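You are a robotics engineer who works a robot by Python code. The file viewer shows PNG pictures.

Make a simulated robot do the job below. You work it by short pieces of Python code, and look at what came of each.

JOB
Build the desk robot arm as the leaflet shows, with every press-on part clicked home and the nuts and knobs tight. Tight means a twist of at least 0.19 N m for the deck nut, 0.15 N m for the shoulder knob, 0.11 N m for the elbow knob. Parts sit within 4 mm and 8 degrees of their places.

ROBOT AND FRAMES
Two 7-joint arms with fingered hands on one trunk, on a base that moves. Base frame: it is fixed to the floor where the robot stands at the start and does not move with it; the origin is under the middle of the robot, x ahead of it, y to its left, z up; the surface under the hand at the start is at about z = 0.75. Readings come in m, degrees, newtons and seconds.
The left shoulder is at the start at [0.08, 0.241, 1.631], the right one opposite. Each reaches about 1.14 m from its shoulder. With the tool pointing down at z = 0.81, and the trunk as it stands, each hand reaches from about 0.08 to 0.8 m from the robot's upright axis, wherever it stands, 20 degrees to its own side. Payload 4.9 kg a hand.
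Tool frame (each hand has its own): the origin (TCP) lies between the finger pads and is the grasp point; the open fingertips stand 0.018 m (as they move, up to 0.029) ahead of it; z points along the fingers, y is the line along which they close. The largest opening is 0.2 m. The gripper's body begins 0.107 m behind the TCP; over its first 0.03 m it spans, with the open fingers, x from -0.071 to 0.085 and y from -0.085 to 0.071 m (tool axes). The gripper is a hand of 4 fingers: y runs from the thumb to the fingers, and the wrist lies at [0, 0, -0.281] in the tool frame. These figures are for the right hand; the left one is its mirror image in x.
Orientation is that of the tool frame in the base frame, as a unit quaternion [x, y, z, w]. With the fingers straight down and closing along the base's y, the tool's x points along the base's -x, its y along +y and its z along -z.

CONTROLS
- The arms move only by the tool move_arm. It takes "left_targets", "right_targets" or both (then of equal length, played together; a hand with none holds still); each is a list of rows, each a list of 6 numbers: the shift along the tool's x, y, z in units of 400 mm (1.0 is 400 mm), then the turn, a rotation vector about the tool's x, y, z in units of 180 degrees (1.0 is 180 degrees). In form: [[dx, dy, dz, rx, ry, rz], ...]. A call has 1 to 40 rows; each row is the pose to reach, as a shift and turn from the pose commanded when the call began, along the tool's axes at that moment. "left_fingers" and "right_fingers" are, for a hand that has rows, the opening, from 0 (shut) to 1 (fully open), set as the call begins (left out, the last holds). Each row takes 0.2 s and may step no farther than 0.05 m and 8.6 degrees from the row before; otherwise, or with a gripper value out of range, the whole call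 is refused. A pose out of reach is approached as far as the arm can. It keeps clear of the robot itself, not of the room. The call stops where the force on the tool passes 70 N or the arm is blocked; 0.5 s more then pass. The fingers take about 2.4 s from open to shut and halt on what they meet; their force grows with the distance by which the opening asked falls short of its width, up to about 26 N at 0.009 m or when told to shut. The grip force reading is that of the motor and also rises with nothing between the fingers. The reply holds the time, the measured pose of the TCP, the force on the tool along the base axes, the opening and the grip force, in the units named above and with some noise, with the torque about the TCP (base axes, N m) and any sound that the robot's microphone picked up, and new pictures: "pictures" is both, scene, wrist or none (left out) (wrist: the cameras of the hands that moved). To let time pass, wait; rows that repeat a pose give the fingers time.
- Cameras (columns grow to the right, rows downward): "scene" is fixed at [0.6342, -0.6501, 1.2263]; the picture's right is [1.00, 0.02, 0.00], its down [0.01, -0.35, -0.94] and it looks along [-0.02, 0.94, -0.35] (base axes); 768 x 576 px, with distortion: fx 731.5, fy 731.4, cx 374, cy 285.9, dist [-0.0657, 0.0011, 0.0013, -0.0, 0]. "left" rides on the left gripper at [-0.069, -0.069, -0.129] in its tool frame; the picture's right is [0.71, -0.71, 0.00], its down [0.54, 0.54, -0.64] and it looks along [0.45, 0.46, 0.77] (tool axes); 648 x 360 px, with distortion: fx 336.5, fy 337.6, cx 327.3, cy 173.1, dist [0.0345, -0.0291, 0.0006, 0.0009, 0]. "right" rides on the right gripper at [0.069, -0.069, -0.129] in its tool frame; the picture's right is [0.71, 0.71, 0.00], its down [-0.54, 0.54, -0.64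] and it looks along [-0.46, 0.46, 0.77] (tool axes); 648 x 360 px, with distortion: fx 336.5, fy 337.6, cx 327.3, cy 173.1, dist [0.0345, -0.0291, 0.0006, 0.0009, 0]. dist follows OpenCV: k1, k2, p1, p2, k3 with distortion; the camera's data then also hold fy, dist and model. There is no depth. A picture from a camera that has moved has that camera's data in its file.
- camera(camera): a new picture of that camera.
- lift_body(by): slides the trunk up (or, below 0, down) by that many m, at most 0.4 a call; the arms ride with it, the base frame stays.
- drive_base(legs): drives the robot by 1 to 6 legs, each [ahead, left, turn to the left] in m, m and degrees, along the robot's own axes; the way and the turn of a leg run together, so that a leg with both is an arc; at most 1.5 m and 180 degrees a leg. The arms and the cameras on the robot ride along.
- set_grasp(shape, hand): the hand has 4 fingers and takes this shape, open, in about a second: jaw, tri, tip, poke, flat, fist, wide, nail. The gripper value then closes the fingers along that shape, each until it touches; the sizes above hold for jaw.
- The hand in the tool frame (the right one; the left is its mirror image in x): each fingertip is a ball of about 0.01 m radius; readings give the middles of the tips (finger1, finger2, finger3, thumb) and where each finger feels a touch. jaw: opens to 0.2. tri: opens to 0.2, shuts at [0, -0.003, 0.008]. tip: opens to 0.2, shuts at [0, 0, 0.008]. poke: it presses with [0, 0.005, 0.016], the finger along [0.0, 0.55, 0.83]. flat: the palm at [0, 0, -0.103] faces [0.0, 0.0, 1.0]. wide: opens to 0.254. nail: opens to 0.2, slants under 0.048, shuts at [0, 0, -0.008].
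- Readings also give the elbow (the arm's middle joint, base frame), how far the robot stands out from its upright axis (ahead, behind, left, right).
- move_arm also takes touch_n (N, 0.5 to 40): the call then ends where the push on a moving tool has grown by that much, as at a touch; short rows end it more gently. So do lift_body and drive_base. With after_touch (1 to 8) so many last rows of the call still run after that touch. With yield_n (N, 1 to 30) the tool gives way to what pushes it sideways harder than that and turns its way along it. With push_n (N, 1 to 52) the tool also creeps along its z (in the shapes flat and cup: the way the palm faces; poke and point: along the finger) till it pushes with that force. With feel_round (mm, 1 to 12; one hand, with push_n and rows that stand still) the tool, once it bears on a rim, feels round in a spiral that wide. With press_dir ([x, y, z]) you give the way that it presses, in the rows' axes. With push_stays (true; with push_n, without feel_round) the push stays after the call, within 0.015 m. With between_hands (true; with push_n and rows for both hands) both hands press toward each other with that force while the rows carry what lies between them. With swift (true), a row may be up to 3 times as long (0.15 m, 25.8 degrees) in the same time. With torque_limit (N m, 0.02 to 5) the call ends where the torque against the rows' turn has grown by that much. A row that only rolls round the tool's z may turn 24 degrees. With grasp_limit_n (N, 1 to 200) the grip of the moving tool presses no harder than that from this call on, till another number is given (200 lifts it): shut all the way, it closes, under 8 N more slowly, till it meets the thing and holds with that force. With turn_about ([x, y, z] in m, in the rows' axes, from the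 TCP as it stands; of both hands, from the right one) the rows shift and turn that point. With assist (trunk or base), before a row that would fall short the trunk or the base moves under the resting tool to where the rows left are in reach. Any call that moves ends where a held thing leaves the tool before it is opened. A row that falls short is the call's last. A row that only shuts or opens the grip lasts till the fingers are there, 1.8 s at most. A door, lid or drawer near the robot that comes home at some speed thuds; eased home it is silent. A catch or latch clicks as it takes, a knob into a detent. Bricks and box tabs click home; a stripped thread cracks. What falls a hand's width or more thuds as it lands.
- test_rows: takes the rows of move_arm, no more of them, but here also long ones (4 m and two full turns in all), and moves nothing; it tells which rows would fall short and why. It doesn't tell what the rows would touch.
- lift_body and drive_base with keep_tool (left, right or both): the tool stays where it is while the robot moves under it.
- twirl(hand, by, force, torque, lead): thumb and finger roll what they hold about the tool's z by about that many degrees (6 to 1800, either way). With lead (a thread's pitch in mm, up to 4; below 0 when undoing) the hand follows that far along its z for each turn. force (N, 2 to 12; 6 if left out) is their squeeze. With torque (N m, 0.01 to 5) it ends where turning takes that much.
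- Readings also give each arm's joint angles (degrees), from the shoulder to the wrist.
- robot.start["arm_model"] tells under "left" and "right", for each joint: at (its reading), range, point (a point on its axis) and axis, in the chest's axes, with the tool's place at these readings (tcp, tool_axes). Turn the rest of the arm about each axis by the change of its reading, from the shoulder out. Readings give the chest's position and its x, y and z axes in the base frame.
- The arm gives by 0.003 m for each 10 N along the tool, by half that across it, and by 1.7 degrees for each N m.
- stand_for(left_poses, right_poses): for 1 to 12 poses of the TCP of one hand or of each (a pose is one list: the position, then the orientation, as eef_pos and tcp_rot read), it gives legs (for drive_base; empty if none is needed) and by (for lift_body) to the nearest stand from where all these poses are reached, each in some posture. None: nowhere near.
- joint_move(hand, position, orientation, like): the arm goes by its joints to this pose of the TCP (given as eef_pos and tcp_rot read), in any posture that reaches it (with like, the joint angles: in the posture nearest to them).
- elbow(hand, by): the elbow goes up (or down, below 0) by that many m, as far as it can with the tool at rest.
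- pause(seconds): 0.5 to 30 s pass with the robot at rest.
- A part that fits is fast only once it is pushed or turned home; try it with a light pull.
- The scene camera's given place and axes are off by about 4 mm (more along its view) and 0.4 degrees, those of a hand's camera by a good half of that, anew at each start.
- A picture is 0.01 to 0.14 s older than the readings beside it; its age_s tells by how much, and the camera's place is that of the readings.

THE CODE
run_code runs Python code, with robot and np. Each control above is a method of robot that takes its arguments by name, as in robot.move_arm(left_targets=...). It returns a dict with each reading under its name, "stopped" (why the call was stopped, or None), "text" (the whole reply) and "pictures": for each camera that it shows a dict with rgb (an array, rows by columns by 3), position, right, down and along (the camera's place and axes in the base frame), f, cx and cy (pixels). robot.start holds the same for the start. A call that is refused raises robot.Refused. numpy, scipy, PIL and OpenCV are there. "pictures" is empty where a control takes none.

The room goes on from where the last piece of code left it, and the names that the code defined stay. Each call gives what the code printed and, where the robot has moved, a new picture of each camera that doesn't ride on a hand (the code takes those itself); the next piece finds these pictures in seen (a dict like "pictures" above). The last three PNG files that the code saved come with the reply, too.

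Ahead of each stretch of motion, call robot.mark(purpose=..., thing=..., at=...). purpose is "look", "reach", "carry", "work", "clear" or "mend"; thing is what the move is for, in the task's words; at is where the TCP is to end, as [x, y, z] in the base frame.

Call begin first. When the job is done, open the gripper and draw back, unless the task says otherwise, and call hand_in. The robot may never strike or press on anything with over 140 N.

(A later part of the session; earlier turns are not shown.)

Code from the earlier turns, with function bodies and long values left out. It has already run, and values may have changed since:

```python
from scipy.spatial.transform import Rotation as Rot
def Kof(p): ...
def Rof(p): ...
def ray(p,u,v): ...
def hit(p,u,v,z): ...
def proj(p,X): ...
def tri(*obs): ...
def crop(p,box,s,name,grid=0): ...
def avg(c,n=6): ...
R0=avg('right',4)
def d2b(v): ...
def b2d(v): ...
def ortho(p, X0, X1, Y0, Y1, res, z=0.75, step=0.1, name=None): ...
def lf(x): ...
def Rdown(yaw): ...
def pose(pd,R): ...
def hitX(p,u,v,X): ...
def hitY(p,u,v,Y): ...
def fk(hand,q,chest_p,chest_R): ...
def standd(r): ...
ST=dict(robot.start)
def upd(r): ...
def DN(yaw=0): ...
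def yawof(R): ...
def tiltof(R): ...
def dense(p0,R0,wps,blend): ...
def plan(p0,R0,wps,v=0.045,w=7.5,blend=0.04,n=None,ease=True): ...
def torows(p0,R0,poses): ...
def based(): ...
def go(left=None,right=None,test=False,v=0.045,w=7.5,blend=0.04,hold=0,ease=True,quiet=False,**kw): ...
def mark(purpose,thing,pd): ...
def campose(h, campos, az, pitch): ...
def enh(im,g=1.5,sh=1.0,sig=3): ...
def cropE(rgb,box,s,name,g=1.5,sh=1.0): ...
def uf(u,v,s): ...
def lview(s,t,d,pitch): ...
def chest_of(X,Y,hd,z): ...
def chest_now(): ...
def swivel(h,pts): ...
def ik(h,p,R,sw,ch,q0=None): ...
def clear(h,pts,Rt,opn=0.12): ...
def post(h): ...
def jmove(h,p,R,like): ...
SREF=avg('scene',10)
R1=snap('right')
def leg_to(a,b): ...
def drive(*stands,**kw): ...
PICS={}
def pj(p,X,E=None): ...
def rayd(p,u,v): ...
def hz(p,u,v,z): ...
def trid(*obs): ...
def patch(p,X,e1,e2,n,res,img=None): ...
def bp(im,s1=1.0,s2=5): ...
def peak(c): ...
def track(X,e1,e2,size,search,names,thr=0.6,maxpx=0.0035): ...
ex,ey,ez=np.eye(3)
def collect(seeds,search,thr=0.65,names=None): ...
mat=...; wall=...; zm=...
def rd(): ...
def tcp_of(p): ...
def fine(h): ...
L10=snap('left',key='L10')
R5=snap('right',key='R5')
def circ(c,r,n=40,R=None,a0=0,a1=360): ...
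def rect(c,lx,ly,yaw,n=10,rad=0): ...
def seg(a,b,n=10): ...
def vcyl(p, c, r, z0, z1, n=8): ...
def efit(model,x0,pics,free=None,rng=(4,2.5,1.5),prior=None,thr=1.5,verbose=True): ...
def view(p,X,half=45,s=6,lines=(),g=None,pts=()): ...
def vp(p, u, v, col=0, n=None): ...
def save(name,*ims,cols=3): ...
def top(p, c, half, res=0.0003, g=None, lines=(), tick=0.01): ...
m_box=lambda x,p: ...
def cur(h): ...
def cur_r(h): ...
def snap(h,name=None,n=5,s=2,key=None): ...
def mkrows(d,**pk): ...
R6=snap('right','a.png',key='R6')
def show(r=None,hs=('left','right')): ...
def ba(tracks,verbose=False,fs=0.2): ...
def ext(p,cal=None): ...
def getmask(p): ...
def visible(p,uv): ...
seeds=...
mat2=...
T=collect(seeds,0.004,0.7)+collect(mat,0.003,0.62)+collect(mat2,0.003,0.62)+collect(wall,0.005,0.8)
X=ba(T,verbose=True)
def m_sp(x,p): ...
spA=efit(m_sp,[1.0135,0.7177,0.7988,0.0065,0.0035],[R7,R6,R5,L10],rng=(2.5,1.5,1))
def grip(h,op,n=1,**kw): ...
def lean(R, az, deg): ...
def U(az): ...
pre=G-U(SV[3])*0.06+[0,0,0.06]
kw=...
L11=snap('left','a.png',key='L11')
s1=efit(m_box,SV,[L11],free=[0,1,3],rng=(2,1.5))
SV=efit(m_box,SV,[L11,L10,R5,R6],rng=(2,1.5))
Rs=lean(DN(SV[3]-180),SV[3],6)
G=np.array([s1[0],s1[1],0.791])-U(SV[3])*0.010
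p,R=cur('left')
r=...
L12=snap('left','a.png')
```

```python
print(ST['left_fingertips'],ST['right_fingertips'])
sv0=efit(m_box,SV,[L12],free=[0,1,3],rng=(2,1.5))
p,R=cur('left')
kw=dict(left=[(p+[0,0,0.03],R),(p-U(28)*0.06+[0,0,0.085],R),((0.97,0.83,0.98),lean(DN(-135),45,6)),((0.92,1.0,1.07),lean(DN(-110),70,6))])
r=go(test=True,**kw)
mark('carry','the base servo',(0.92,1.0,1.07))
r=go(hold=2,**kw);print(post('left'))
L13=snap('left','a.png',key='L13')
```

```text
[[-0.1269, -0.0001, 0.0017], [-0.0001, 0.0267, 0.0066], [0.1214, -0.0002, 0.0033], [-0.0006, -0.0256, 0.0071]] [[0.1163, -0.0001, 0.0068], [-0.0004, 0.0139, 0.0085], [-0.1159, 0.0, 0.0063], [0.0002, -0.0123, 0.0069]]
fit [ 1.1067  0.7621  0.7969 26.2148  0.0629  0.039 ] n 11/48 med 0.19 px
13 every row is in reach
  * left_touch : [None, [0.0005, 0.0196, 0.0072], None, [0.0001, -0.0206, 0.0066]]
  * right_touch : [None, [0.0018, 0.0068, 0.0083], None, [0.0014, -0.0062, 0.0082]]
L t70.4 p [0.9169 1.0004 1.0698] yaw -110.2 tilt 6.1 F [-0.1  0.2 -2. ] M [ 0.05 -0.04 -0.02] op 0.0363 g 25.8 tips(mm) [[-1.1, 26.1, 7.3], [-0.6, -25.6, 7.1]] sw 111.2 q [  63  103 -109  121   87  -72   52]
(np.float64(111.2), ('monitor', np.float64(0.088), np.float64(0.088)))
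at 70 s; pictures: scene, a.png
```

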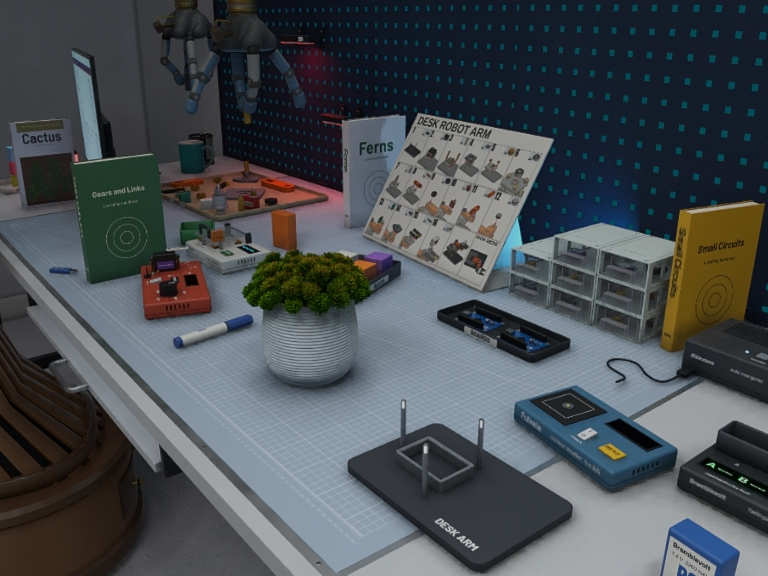

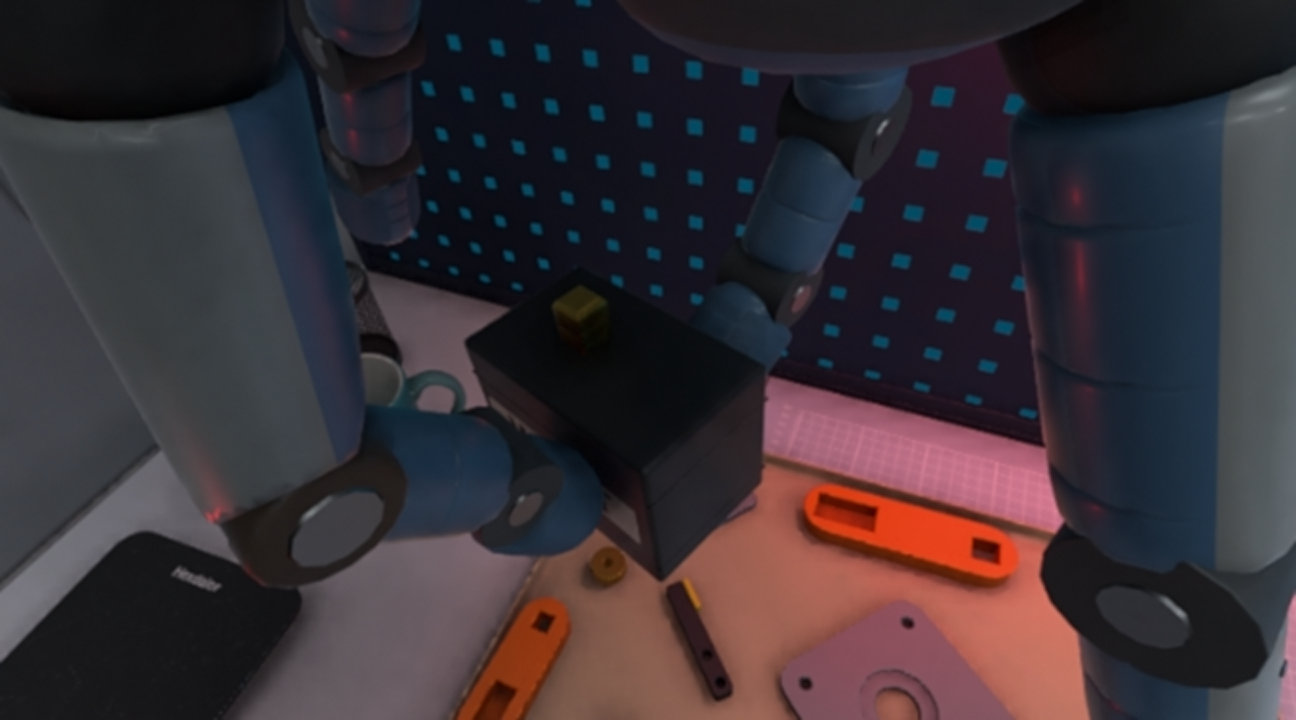

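```python
print(ST['left_fingertips'])
def show(r=None,hs=('left','right')):
    if r is not None:
        if r.get('stopped'): print('STOPPED:',r['stopped'])
        known=('t','stopped','text','pictures','trunk travel left (down, up)','robot x, y, heading','stands out','chest position','chest axes')
        for k,v in r.items():
            if k in known or 'joints allow' in k or 'mean force' in k or k in('left_touch','right_touch'): continue
            if not k.startswith(('left_','right_')) or k.split('_',1)[1] not in('eef_pos','tcp_rot','force','moment','opening','grip_force','shape','fingertips','joint angles','elbow'): print('  *',k,':',v)
    for h in hs:
        p,R=cur(h);F=r[h+'_mean force'] if r is not None and h+'_mean force' in r else ST[h+'_force']
        tc=r.get(h+'_touch') if r is not None else None
        tc='' if tc is None else 'touch '+' '.join('-' if t is None else '(%.1f,%.1f,%.1f)'%tuple(np.array(t)*1e3) for t in tc)
        print(h[0].upper(),'t%.1f'%ST['t'],p.round(4),'yaw %.1f tilt %.1f'%(yawof(R),tiltof(R)),'F',b2d(F).round(1),'M',b2d(ST[h+'_moment']).round(2),'op',ST[h+'_opening'],'g',ST[h+'_grip_force'],tc,'sw %.0f q7 %.0f'%(post(h)[0],ST[h+'_joint angles'][6]))
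AS=(0.10,-0.33,-15.)
mark('carry','the base servo and a spacer',(0.75,-0.13,1.07))
r=drive(AS)
save('a.png',*[top(p,(0.555,-0.41,0.773),0.075,0.0003) for p in(SREF,R0,R1)])
```

```text
[[-0.1252, -0.0005, 0.0018], [-0.0011, 0.0261, 0.0073], [0.1162, 0.0001, 0.0078], [-0.0006, -0.0256, 0.0071]]
STOPPED: stopped in leg 1: the robot was blocked (the scanner: something stands in the base's way); the commanded pose is now the measured one
  * stops so far : 1
  * stopped in leg 1 : the robot was blocked (the scanner: something stands in the base's way); the commanded pose is now the measured one
L t80.6 [ 0.7595 -0.0688  1.0698] yaw -109.7 tilt 6.1 F [ 1.   0.6 -1.7] M [-0.04  0.01  0.01] op 0.0354 g 25.6 touch - (-0.2,20.3,7.6) - (0.3,-19.5,7.9) sw 111 q7 52
R t80.6 [ 0.6658 -0.5677  1.0505] yaw -9.7 tilt 0.1 F [ 0.2 -0.4  0.4] M [0.01 0.04 0.  ] op 0.0099 g 12.2 touch - (1.1,7.7,8.1) - (0.9,-6.6,8.0) sw 97 q7 -24
base [  0.1147  -0.2691 -14.1454] chest z 1.4191 [0.737, 0.3, 0.706, 0.6]
at 81 s; pictures: scene, a.png
```

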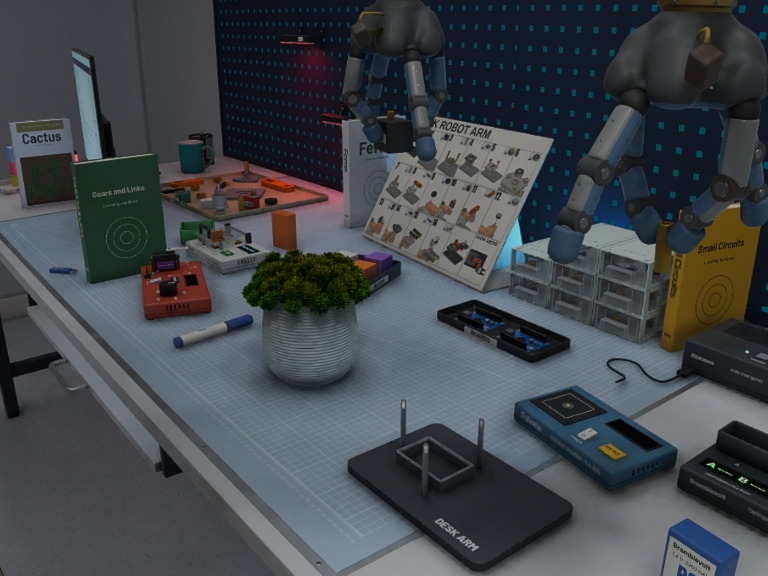

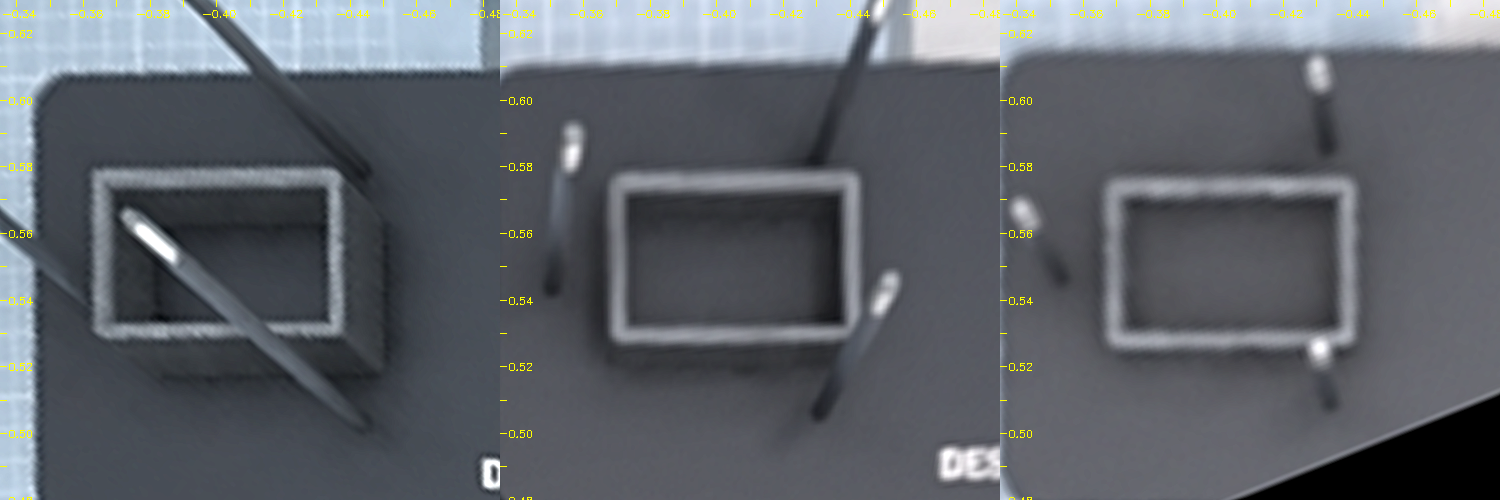

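```python
m_pk=lambda x,p: rect(x[:3],x[4],x[5],x[3],12,0.002)+rect(x[:3],x[4]+2*x[6],x[5]+2*x[6],x[3],12,0.002)
PK=efit(m_pk,[0.552,-0.404,0.777,91,0.065,0.041,0.0045],[SREF,R0,R1],rng=(3,2,1.5))
def m_st(x,p): return vcyl(p,x[:2],x[3],0.768,x[2]-0.004,14)
STD=[efit(m_st,[*c,0.824,0.003],[SREF,R0,R1],free=[0,1,3],rng=(4,2,1.5)) for c in[(0.549,-0.349),(0.590,-0.432),(0.513,-0.432)]]
save('a.png',*[view(p,(0.555,-0.41,0.79),h,s,m_pk(PK,p)+sum([m_st(x,p) for x in STD],[])) for p,h,s in((SREF,60,4.5),(R0,54,5),(R1,45,6))])
# servo in the hand: params = centre of top face in tool frame + rotvec + size
def part_T(p,x):
    pt,Rt=p['tcp'];return pt+Rt.apply(x[:3]),Rt*Rot.from_rotvec(x[3:6])
def to_hand(p,c,R):
    pt,Rt=p['tcp'];return np.r_[Rt.inv().apply(c-pt),(Rt.inv()*R).as_rotvec()]
def held(lines):
    def m(x,p):
        c,R=part_T(p,x);return [c+R.apply(l) for l in lines(x)]
    return m
def RZ(a): return Rot.from_euler('z',a,degrees=True)
def l_sv(x):
    a,b,h=x[6]/2,x[7]/2,x[8];e=0.002
    return [seg((a,-b+e,0),(a,b-e,0)),seg((a-e,b,0),(-a+e,b,0),14),seg((a-e,-b,0),(-a+e,-b,0),14),seg((-a,-b+e,0),(-a,b-e,0)),seg((-a,-b,-e),(-a,-b,-h+e)),seg((-a,-b+e,-h),(-a,b-e,-h)),seg((-a,b,-e),(-a,b,-h+e)),seg((-a+e,b,-h),(-a+.018,b,-h),5),seg((a,b,-e),(a,b,-0.015),5)]
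m_sv=held(l_sv)
x0=np.r_[to_hand(L12,np.array([1.1067,0.7625,0.7969]),RZ(28.3)),0.063,0.039,0.044]
save('b.png',view(L12,L12['tcp'][0],100,3,m_sv(x0,L12)),view(L13,L13['tcp'][0],100,3,m_sv(x0,L13)))
```

```text
fit [ 0.5501 -0.4046  0.7765 90.4806  0.0643  0.0403  0.0052] n 286/288 med 0.13 px
fit [ 0.5502 -0.3513  0.824   0.0028] n 78/84 med 0.14 px
fit [ 0.5896 -0.433   0.824   0.0028] n 81/84 med 0.14 px
fit [ 0.5114 -0.4337  0.824   0.0028] n 78/84 med 0.22 px
at 81 s; pictures: a.png, b.png
```

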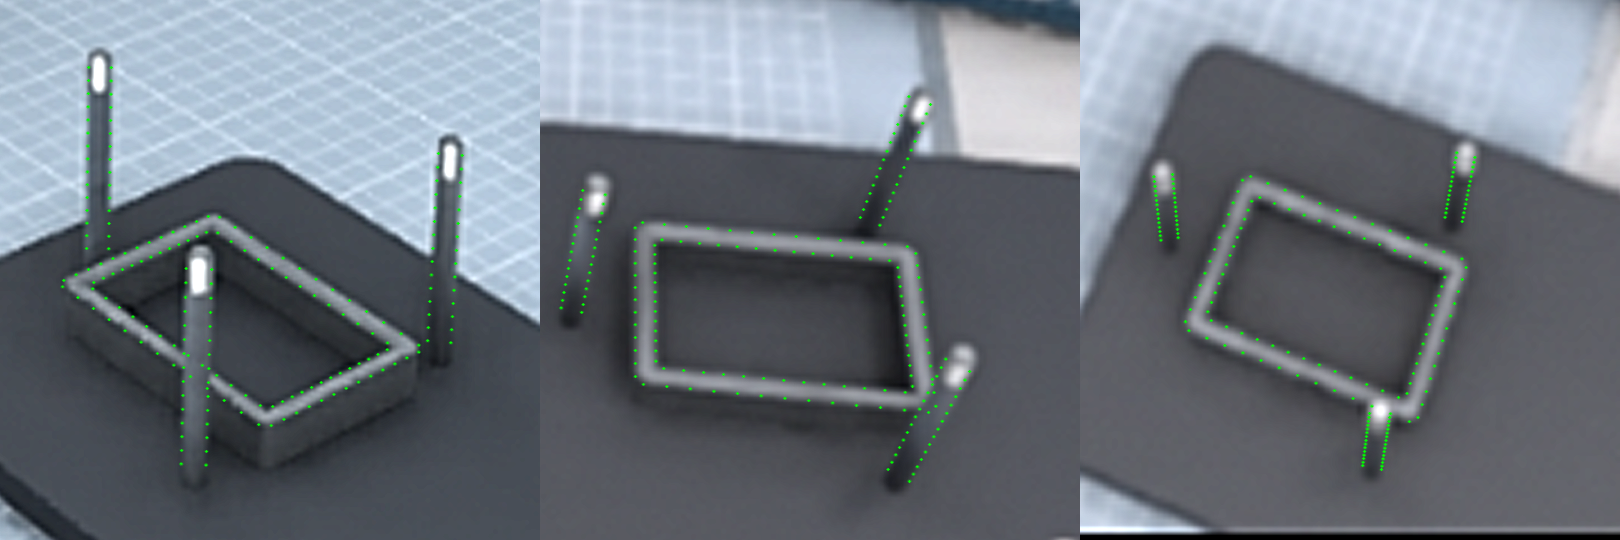

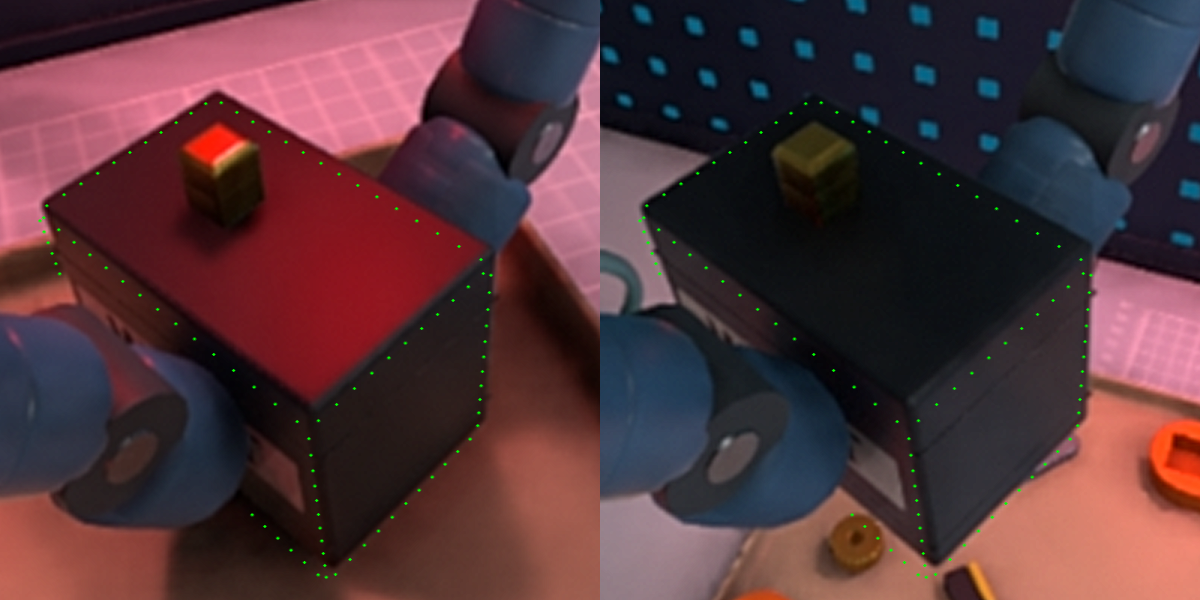

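```python
pr=lambda x0,sg: (lambda x:(x-x0)/np.array(sg)*0.3)
x0[2]-=0.0015
HS=efit(m_sv,x0,[L12,L13],rng=(4,2,1.5),prior=pr(x0,[.003,.0005,.003,.05,.03,.05,.0004,.0004,.002]))
def hand_for(x,c,R):  # tool pose that puts the held part's frame at (c,R)
    Rt=R*Rot.from_rotvec(x[3:6]).inv();return np.array(c)-Rt.apply(x[:3]),Rt
W=hand_for(HS,(PK[0],PK[1],0.885),RZ(PK[3]));print(W[0],yawof(W[1]),tiltof(W[1]))
kw=dict(left=[((0.62,-0.3,1.0),W[1]),W],right=[((0.66,-0.69,1.06),DN(-5))])
r=go(test=True,**kw)
mark('carry','the base servo',hand_for(HS,(PK[0],PK[1],0.805),RZ(PK[3]))[0])
r=go(hold=3,**kw)
L14=snap('left','a.png',key='L14');S3=snap('scene');R10=snap('right',key='R10')
save('b.png',view(S3,(0.555,-0.41,0.83),100,4,m_pk(PK,S3)+sum([m_st(x,S3) for x in STD],[])+m_sv(HS,L14)))
```

```text
fit [ 0.0099 -0.0001 -0.0097  3.1141  0.0071  0.1881  0.0622  0.0391  0.0432] n 164/176 med 0.22 px
[ 0.5501 -0.4132  0.8742] -89.1831085268002 7.026198511662472
13 every row is in reach
  * stops so far : 1
L t84.6 [ 0.5505 -0.4142  0.8737] yaw -89.1 tilt 7.1 F [-0.2 -0.3 -2. ] M [-0.01  0.02  0.  ] op 0.0354 g 26.1 touch - (0.8,20.5,6.9) - (-0.5,-19.8,7.1) sw 98 q7 116
R t84.6 [ 0.6595 -0.693   1.0594] yaw -5.1 tilt 0.1 F [ 0.1  0.1 -0.2] M [ 0.02 -0.01  0.01] op 0.0099 g 12.4 touch - (0.7,6.7,8.0) - (1.4,-7.1,7.3) sw 99 q7 -43
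at 85 s; pictures: scene, a.png, b.png
```

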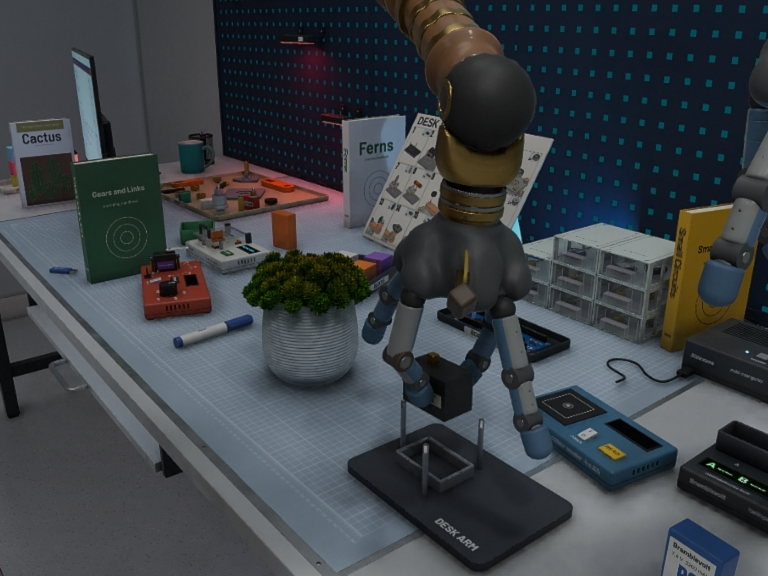

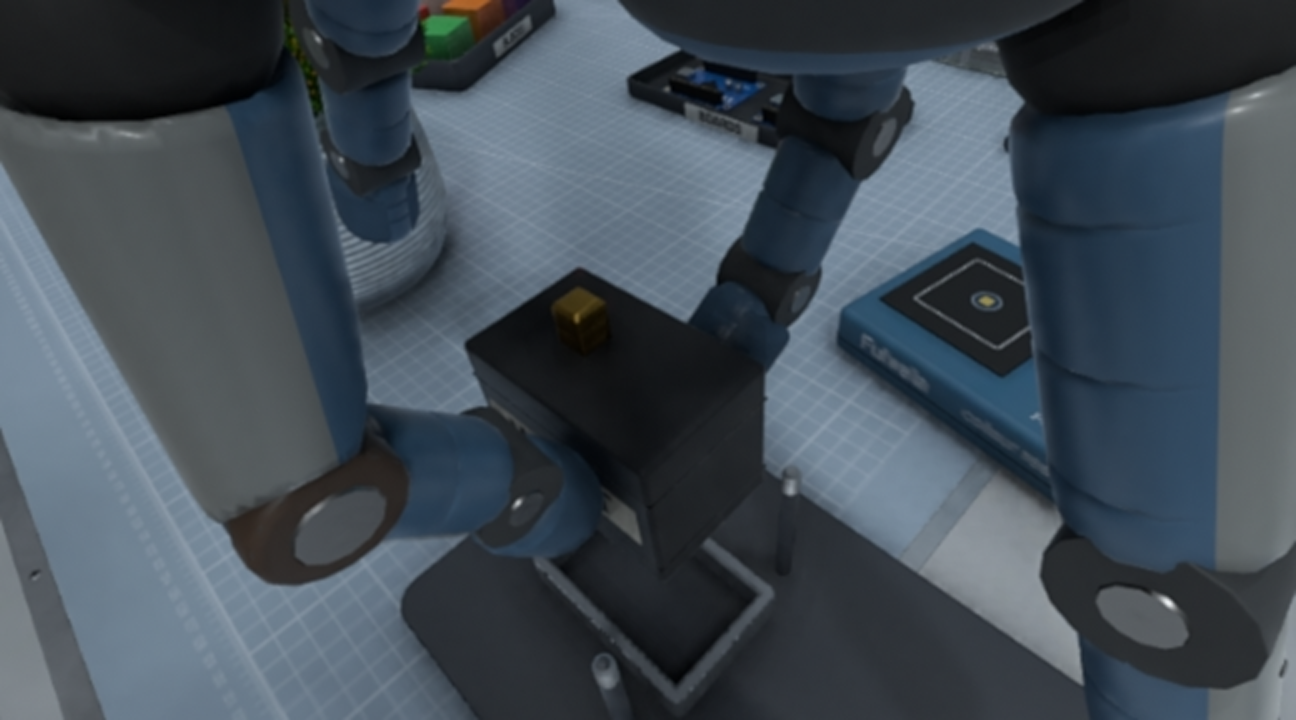

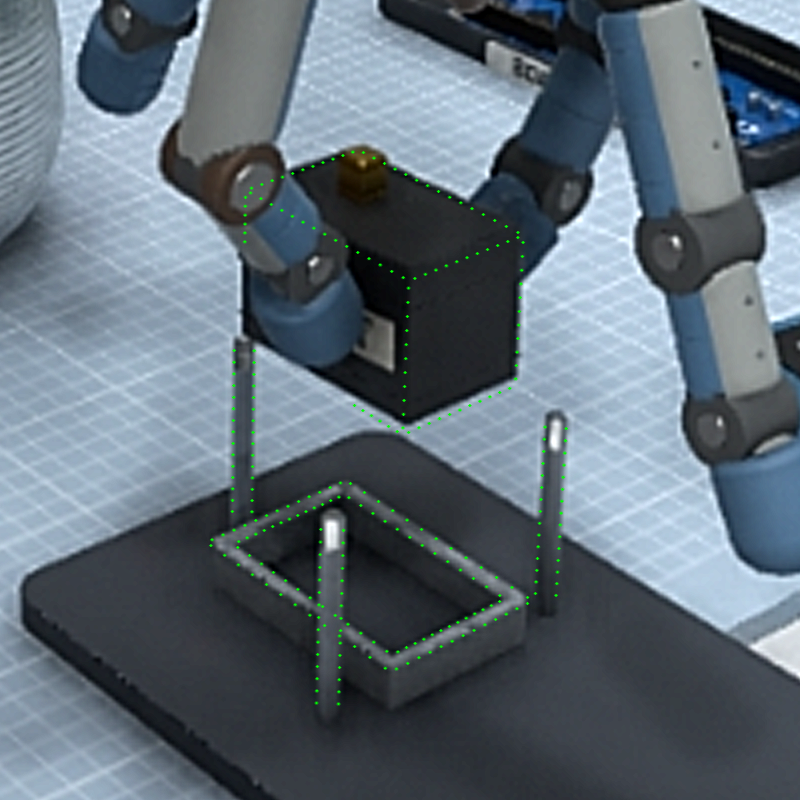

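```python
mat3=[((a,b,zm),ex,ey,0.028,'mat') for a in np.arange(0.395,0.86,0.03) for b in np.arange(-0.44,-0.1,0.03) if not(0.46<a<0.645 and b<-0.31)]
seeds+=[((0.375,-0.45,0.752),ex,ey,0.02,'screw')]
def recal(verbose=False):
    global T,X
    T=collect(seeds,0.004,0.7)+collect(mat,0.003,0.62)+collect(mat2,0.003,0.62)+collect(mat3,0.003,0.62)+collect(wall,0.005,0.8)
    X=ba(T,verbose=False);k=np.array([t[2] for t in T]);print(len(T),'mat z',np.percentile(X[k=='mat'][:,2],[20,50,80]))
    for n,p in PICS.items():
        if 't' in p and 'd' in p and verbose: print(n,(p['d'][:3]*1e3).round(2),np.degrees(p['d'][3:]).round(3))
recal(True)
def sub(m,idx): return lambda x,p: [l for i,l in enumerate(m(x,p)) if i in idx.get(p['cam'],range(99))]
S3['tcp']=L14['tcp']
def l_sv2(x):
    a,b,h=x[6]/2,x[7]/2,x[8];e=0.002
    return l_sv(x)+[seg((a-e,b,-h),(a-.014,b,-h),5),seg((a,b,-h+e),(a,b,-h+.012),4),seg((a-.03,b,-h),(-a+.018,b,-h),5)]
m_sv2=sub(held(l_sv2),{'scene':[0,2,3,4,5,6,7,9,10,11],'left':range(9)})
HS=efit(m_sv2,HS,[L14,S3],rng=(3,2,1.5),prior=pr(HS,[.003,.0005,.003,.05,.03,.05,.0005,.0005,.002]))
m_pk2=sub(m_pk,{'left':[2,1,6,5]})
PK=efit(m_pk2,PK,[SREF,R0,R1,L14],rng=(2,1.5));pk1=efit(m_pk2,PK,[L14],free=[0,1,3],rng=(2,1.5));pk2=efit(m_pk2,PK,[SREF],free=[0,1,3],rng=(2,1.5))
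c,R=part_T(L14,HS);print(c,R.as_euler('xyz',degrees=True))
save('a.png',view(S3,(0.555,-0.41,0.83),90,4,m_pk(PK,S3)+m_sv2(HS,S3)),view(L14,(0.555,-0.41,0.85),120,3,m_pk2(PK,L14)+m_sv2(HS,L14)))
```

```text
scene [0.62 0.5  3.3 ] [ 0.298 -0.022 -0.112] sd [0.55 0.82 0.49] [0.03  0.029 0.041]
left [ 0.12 -0.64  1.7 ] [-0.121  0.137 -0.054] sd [0.25 0.53 0.46] [0.026 0.024 0.017]
right [-1.8   1.39 -0.88] [-0.089  0.055  0.156] sd [0.27 0.5  0.52] [0.024 0.023 0.018]
467 mat z [0.7501 0.7504 0.7506]
L10 [-0.05  0.02  0.01] [0.001 0.005 0.   ]
R5 [ 0.13  0.05 -0.03] [ 0.    -0.011 -0.   ]
R6 [-0.01  0.07  0.09] [ 0.007 -0.001  0.001]
R7 [ 0.03  0.14 -0.03] [ 0.008 -0.    -0.001]
L11 [ 0.16 -0.22  0.21] [-0.012 -0.007 -0.007]
R9 [-0.2  -0.05 -0.04] [-0.002  0.012  0.011]
L13 [-0.08 -0.14 -0.07] [-0.014  0.008  0.002]
L14 [ 0.06  0.18 -0.12] [ 0.014 -0.005 -0.001]
R10 [-0.07  0.08  0.06] [ 0.006  0.009 -0.003]
fit [ 0.0096 -0.0014 -0.0105  3.1044 -0.0014  0.2038  0.0616  0.0388  0.0426] n 154/171 med 0.28 px
fit [ 0.5502 -0.4052  0.7757 90.4938  0.0643  0.0403  0.0052] n 312/336 med 0.14 px
fit [ 0.5504 -0.4045  0.7757 89.7625  0.0643  0.0403  0.0052] n 33/48 med 0.18 px
fit [ 0.5502 -0.4054  0.7757 90.5003  0.0643  0.0403  0.0052] n 96/96 med 0.24 px
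[ 0.5494 -0.406   0.8853] [-0.3069  0.5472 90.8504]
at 85 s; pictures: a.png
```

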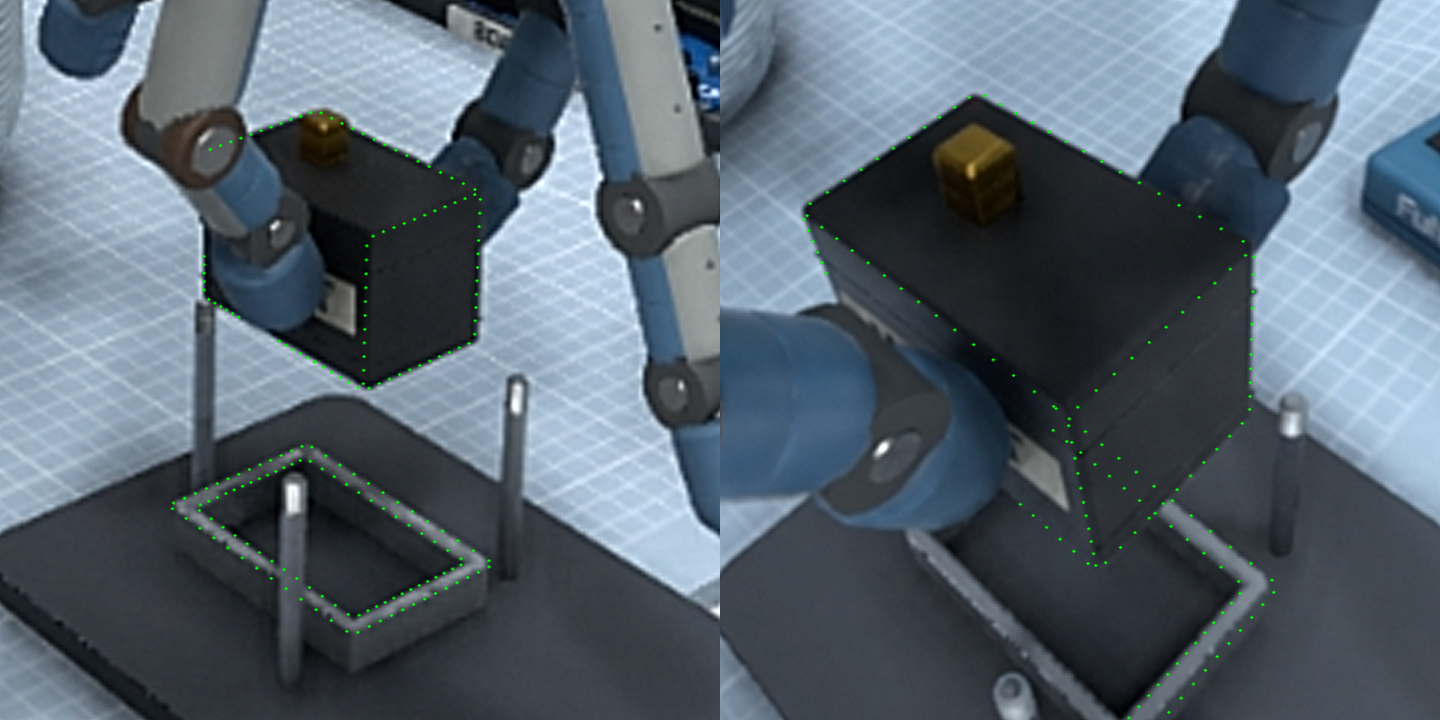

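```python
HS2=HS.copy();HS2[:3]=[0.0098,-0.0002,-0.0097];HS2[3:6]=(HS[3:6]+[3.1141,0.0071,0.1881])/2
PC=np.array([0.5503,-0.4050]);PY=90.3
W1=hand_for(HS2,(*PC,0.832),RZ(PY));W2=hand_for(HS2,(*PC,0.800),RZ(PY))
mark('work','the base servo (press into its pocket)',W2[0])
r=go(left=[W1],v=0.025,hold=2)
r=go(left=[W2],v=0.005,ease=False,touch_n=4)
L15=snap('left');S4=snap('scene');print(part_T(L15,HS2)[0])
save('a.png',view(S4,(0.555,-0.41,0.80),80,4),view(L15,(0.555,-0.41,0.79),120,3))
```

```text
* stops so far : 1
L t86.1 [ 0.55   -0.4119  0.8207] yaw -89.6 tilt 7.4 F [-0.4 -0.1 -2. ] M [-0.01 -0.01 -0.02] op 0.0354 g 26.1 touch - (0.2,20.1,7.0) - (-0.7,-20.0,6.3) sw 98 q7 114
STOPPED: stopped in row 5 (left hand): the force on the tool changed by as much as was asked; the commanded pose now lies on the row's line, as far along as the tool got
  * stops so far : 1
  * stopped in row 5 (left hand) : the force on the tool changed by as much as was asked; the commanded pose now lies on the row's line, as far along as the tool got
L t87.6 [ 0.5491 -0.4151  0.8074] yaw -89.7 tilt 7.3 F [ 0.2 -0.1 -1. ] M [-0.08 -0.07  0.  ] op 0.0354 g 26.7 touch - (-0.4,20.5,7.2) - (0.1,-20.1,6.9) sw 98 q7 114
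[ 0.5491 -0.4066  0.8183]
at 88 s; pictures: scene, a.png
```

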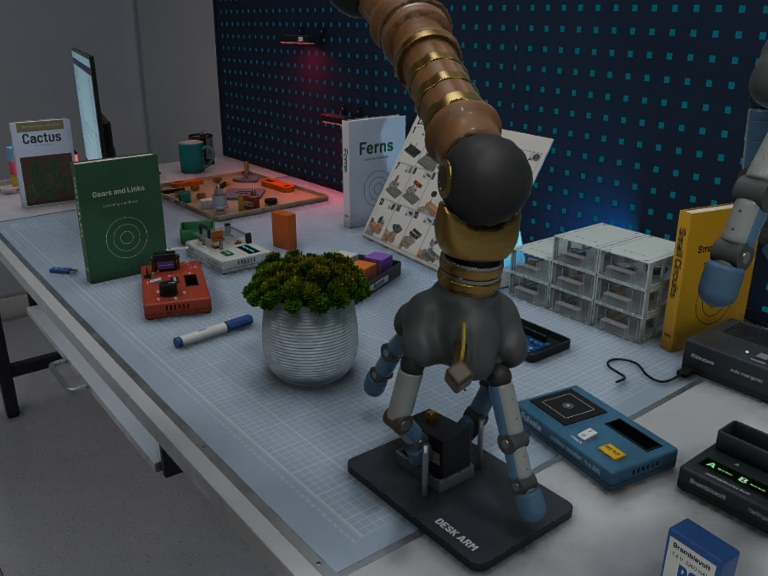

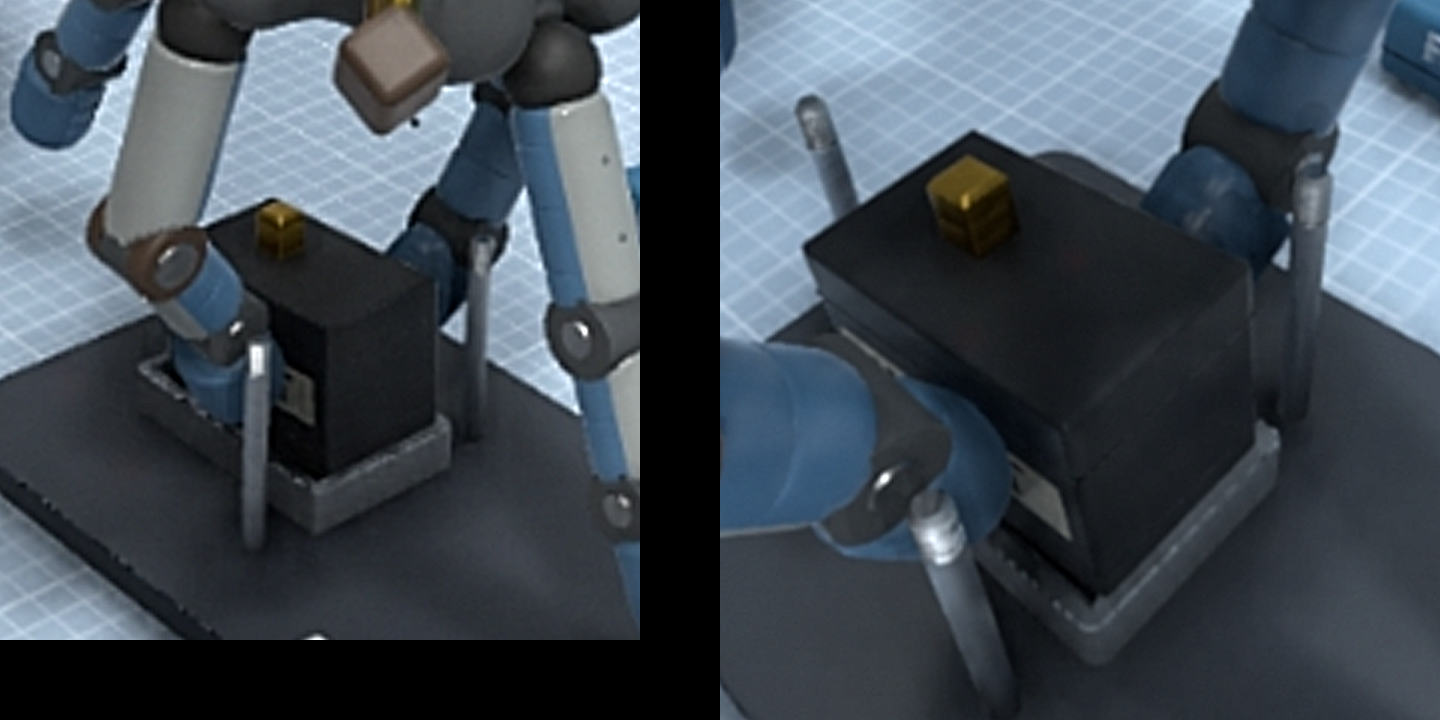

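```python
S4['tcp']=L15['tcp']
x0=HS2.copy();c,R=part_T(L15,HS2);piv=L15['tcp'][0]+L15['tcp'][1].apply([0,0,0.007]);dR=Rot.from_euler('x',-7,degrees=True)
x0[:6]=to_hand(L15,piv+dR.apply(c-piv),dR*R);x0[6:]=[0.0622,0.039,0.043]
m_sv3=sub(held(l_sv2),{'scene':[2,3,4,5,6],'left':[0,1,2,3,4,5,6,8]})
H3=efit(m_sv3,x0,[L15,S4],free=range(6),rng=(5,3,2,1.5),prior=pr(x0,[.003,.0005,.003,.1,.03,.2,.0005,.0005,.002]))
c,R=part_T(L15,H3);print(c,R.as_euler('xyz',degrees=True))
for a in(1,-1): print([ (c+R.apply([a*.0311,b*.0195,-.043])).round(4) for b in(1,-1)])
save('a.png',view(S4,(0.555,-0.41,0.80),80,4,m_sv3(H3,S4)+m_pk(PK,S4)),view(L15,(0.555,-0.41,0.79),120,3,m_sv3(H3,L15)+m_pk2(PK,L15)))
```

```text
fit [ 0.0121 -0.0009 -0.0091  3.1047 -0.0112  0.3343  0.0622  0.039   0.043 ] n 112/137 med 0.37 px
[ 0.5484 -0.4042  0.818 ] [ 0.442   5.1876 90.7409]
[array([ 0.5282, -0.3773,  0.7725]), array([ 0.5672, -0.3769,  0.7722])]
[array([ 0.529 , -0.4393,  0.7781]), array([ 0.568 , -0.4388,  0.7778])]
at 88 s; pictures: a.png
```

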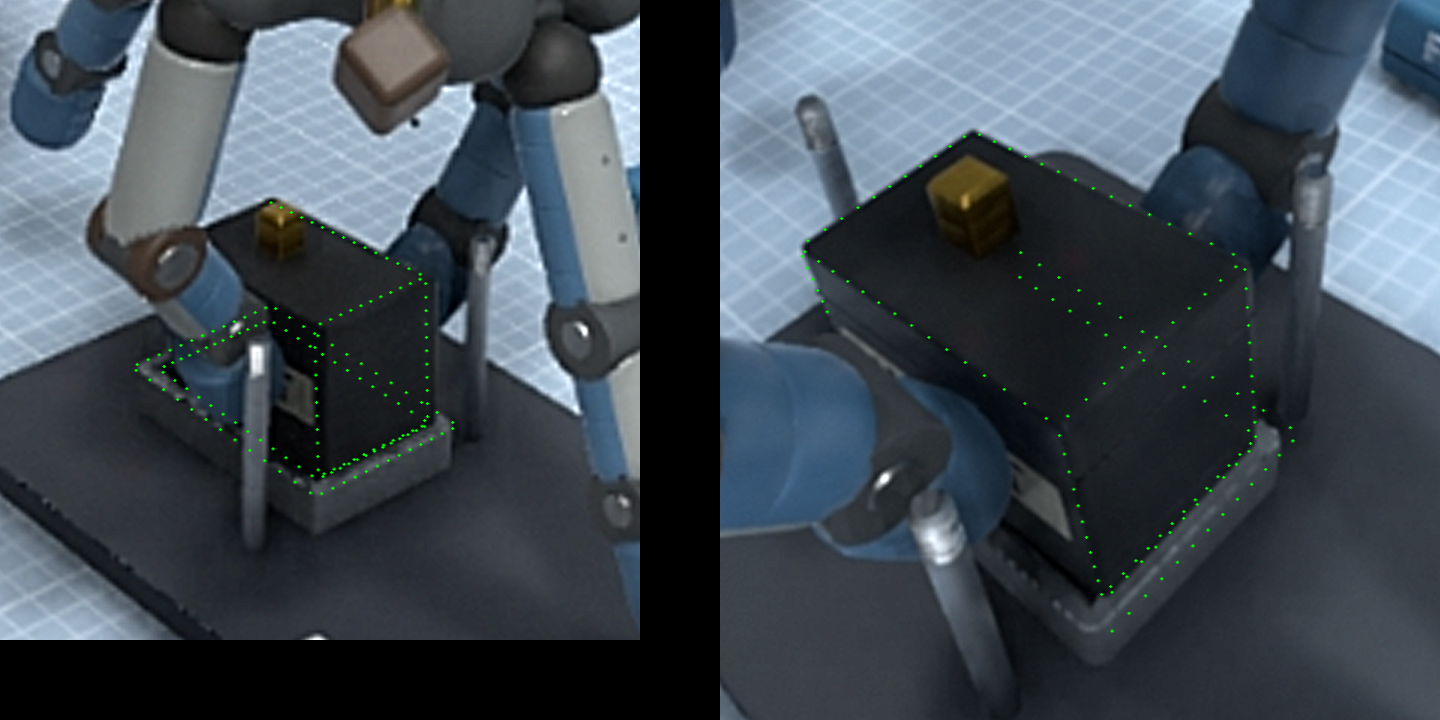

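```python
def rel(h,steps,quiet=False,**kw):
    # steps: list of (shift in the desk frame, optional rotvec in degrees) from the pose commanded now
    p,R=cur(h);rows=[]
    for s in steps:
        s=np.array(s,float);rv=s[3:6] if len(s)>3 else np.zeros(3)
        rows.append([float(x) for x in np.r_[R.inv().apply(s[:3])/0.4,R.inv().apply(rv)/180]])
    r=upd(robot.move_arm(**{h+'_targets':rows},**kw))
    if not quiet: show(r,(h,))
    return r
mark('mend','the base servo (ease it off the rim)',W2[0])
r=rel('left',[(0.0004,0.0015,0.0007),(0.0008,0.003,0.0007),(0.0008,0.003,0.0007),(0.0008,0.003,0.0007)])
mark('work','the base servo (press into its pocket)',W2[0])
r=rel('left',[(0,0,-0.002*i) for i in range(1,8)],touch_n=4)
L15=snap('left');S4=snap('scene')
save('a.png',view(S4,(0.555,-0.41,0.80),80,4),view(L15,(0.555,-0.41,0.79),120,3))
```

```text
* stops so far : 1
L t88.4 [ 0.5498 -0.4122  0.8085] yaw -89.7 tilt 7.4 F [-1.7  0.1 -2.6] M [-0.06  0.09 -0.02] op 0.0354 g 25.8 touch - (-0.3,19.4,7.2) - (-0.3,-20.1,7.3) sw 98 q7 114
STOPPED: stopped in row 7 (left hand): the force on the tool changed by as much as was asked; the commanded pose now lies on the row's line, as far along as the tool got
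  * stops so far : 1
  * stopped in row 7 (left hand) : the force on the tool changed by as much as was asked; the commanded pose now lies on the row's line, as far along as the tool got
L t90.5 [ 0.5507 -0.4115  0.7977] yaw -89.5 tilt 7.4 F [-0.6 -3.   0.1] M [-0.06 -0.    0.01] op 0.0354 g 25.9 touch - (0.0,19.6,6.8) - (-0.6,-19.9,8.8) sw 98 q7 114
at 91 s; pictures: scene, a.png
```

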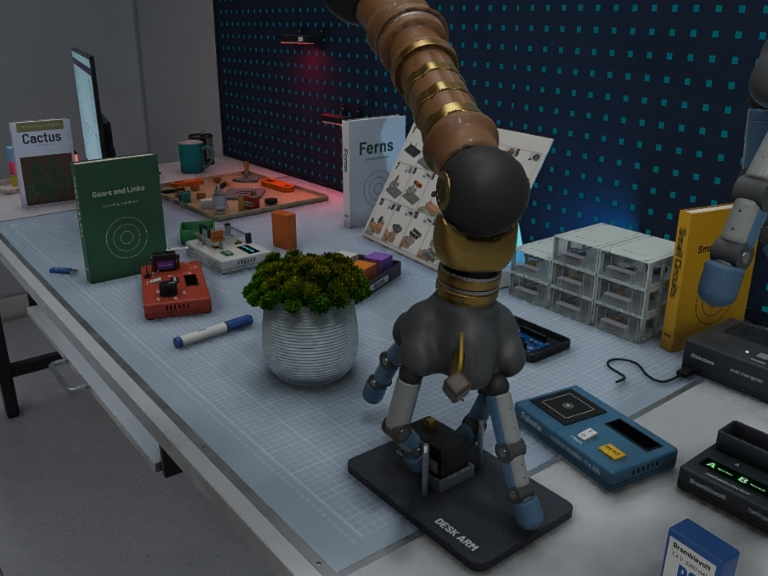

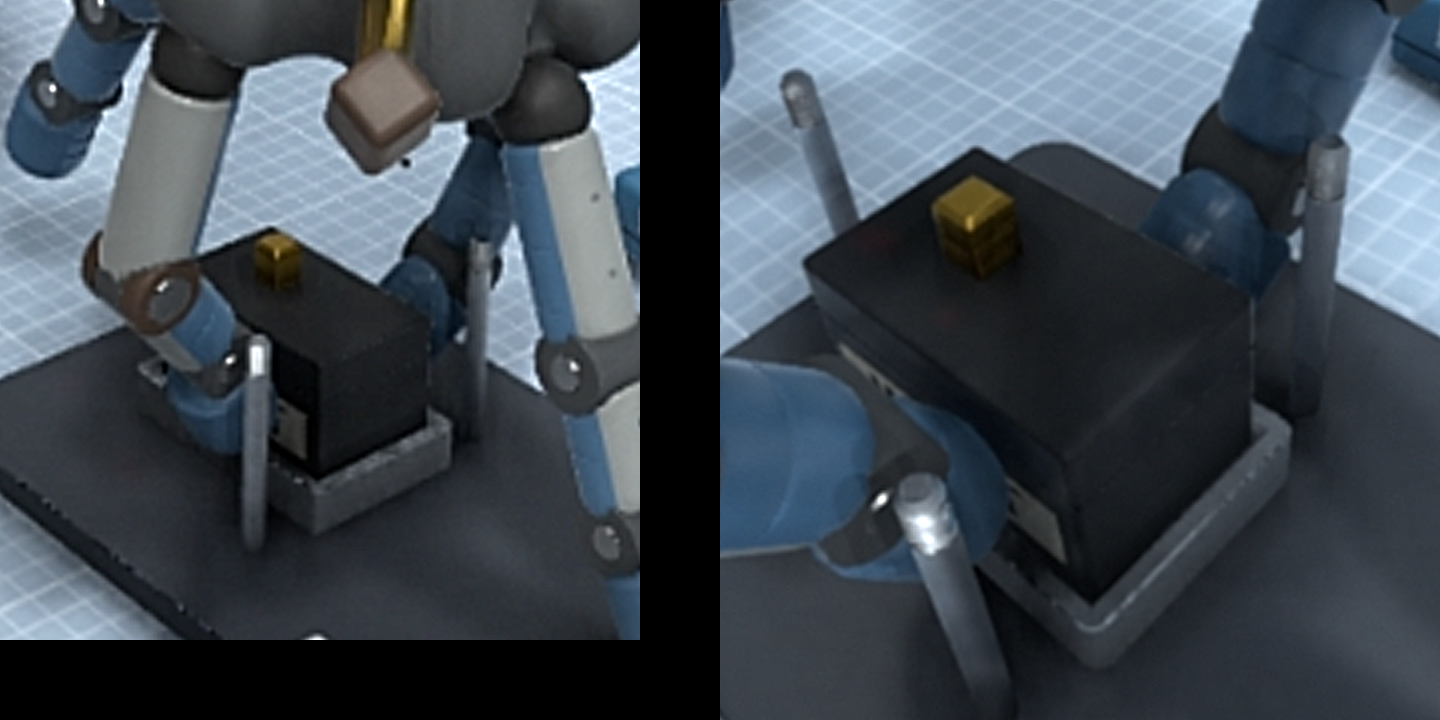

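```python
r=rel('left',[(0,-0.001*min(1,i/3),-0.0015*i) for i in range(1,10)],touch_n=25)
print([l for l in r['text'].split('\n') if not l.startswith(('left_','right_'))])
L15=snap('left');S4=snap('scene')
save('a.png',view(S4,(0.555,-0.41,0.80),80,4),view(L15,(0.555,-0.41,0.79),120,3))
```

```text
STOPPED: stopped in row 9 (left hand): the force on the tool changed by as much as was asked; the commanded pose now lies on the row's line, as far along as the tool got
  * stops so far : 1
  * stopped in row 9 (left hand) : the force on the tool changed by as much as was asked; the commanded pose now lies on the row's line, as far along as the tool got
L t92.8 [ 0.5507 -0.4122  0.7963] yaw -89.7 tilt 7.2 F [-2.7  1.   0.9] M [-0.01 -0.01 -0.02] op 0.0366 g 26.0 touch - (-0.2,19.8,7.8) - (0.2,-21.1,7.9) sw 98 q7 114
['t: 92.8', "left joints allow a turn about the tool's z of: [290.0, -110.0]", 'trunk travel left (down, up): [-0.437, 0.403]', 'robot x, y, heading: [0.257, -0.1399, 24.2]', 'stands out: [0.762, 0.3, 0.379, 0.67]', 'chest position: [0.2623, -0.14, 1.4187]', 'chest axes: [[0.9141, 0.4054, -0.0044], [-0.4054, 0.9141, 0.0015], [0.0046, 0.0004, 1.0]]', 'stops so far: 1', "stopped in row 9 (left hand): the force on the tool changed by as much as was asked; the commanded pose now lies on the row's line, as far along as the tool got"]
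at 93 s; pictures: scene, a.png
```

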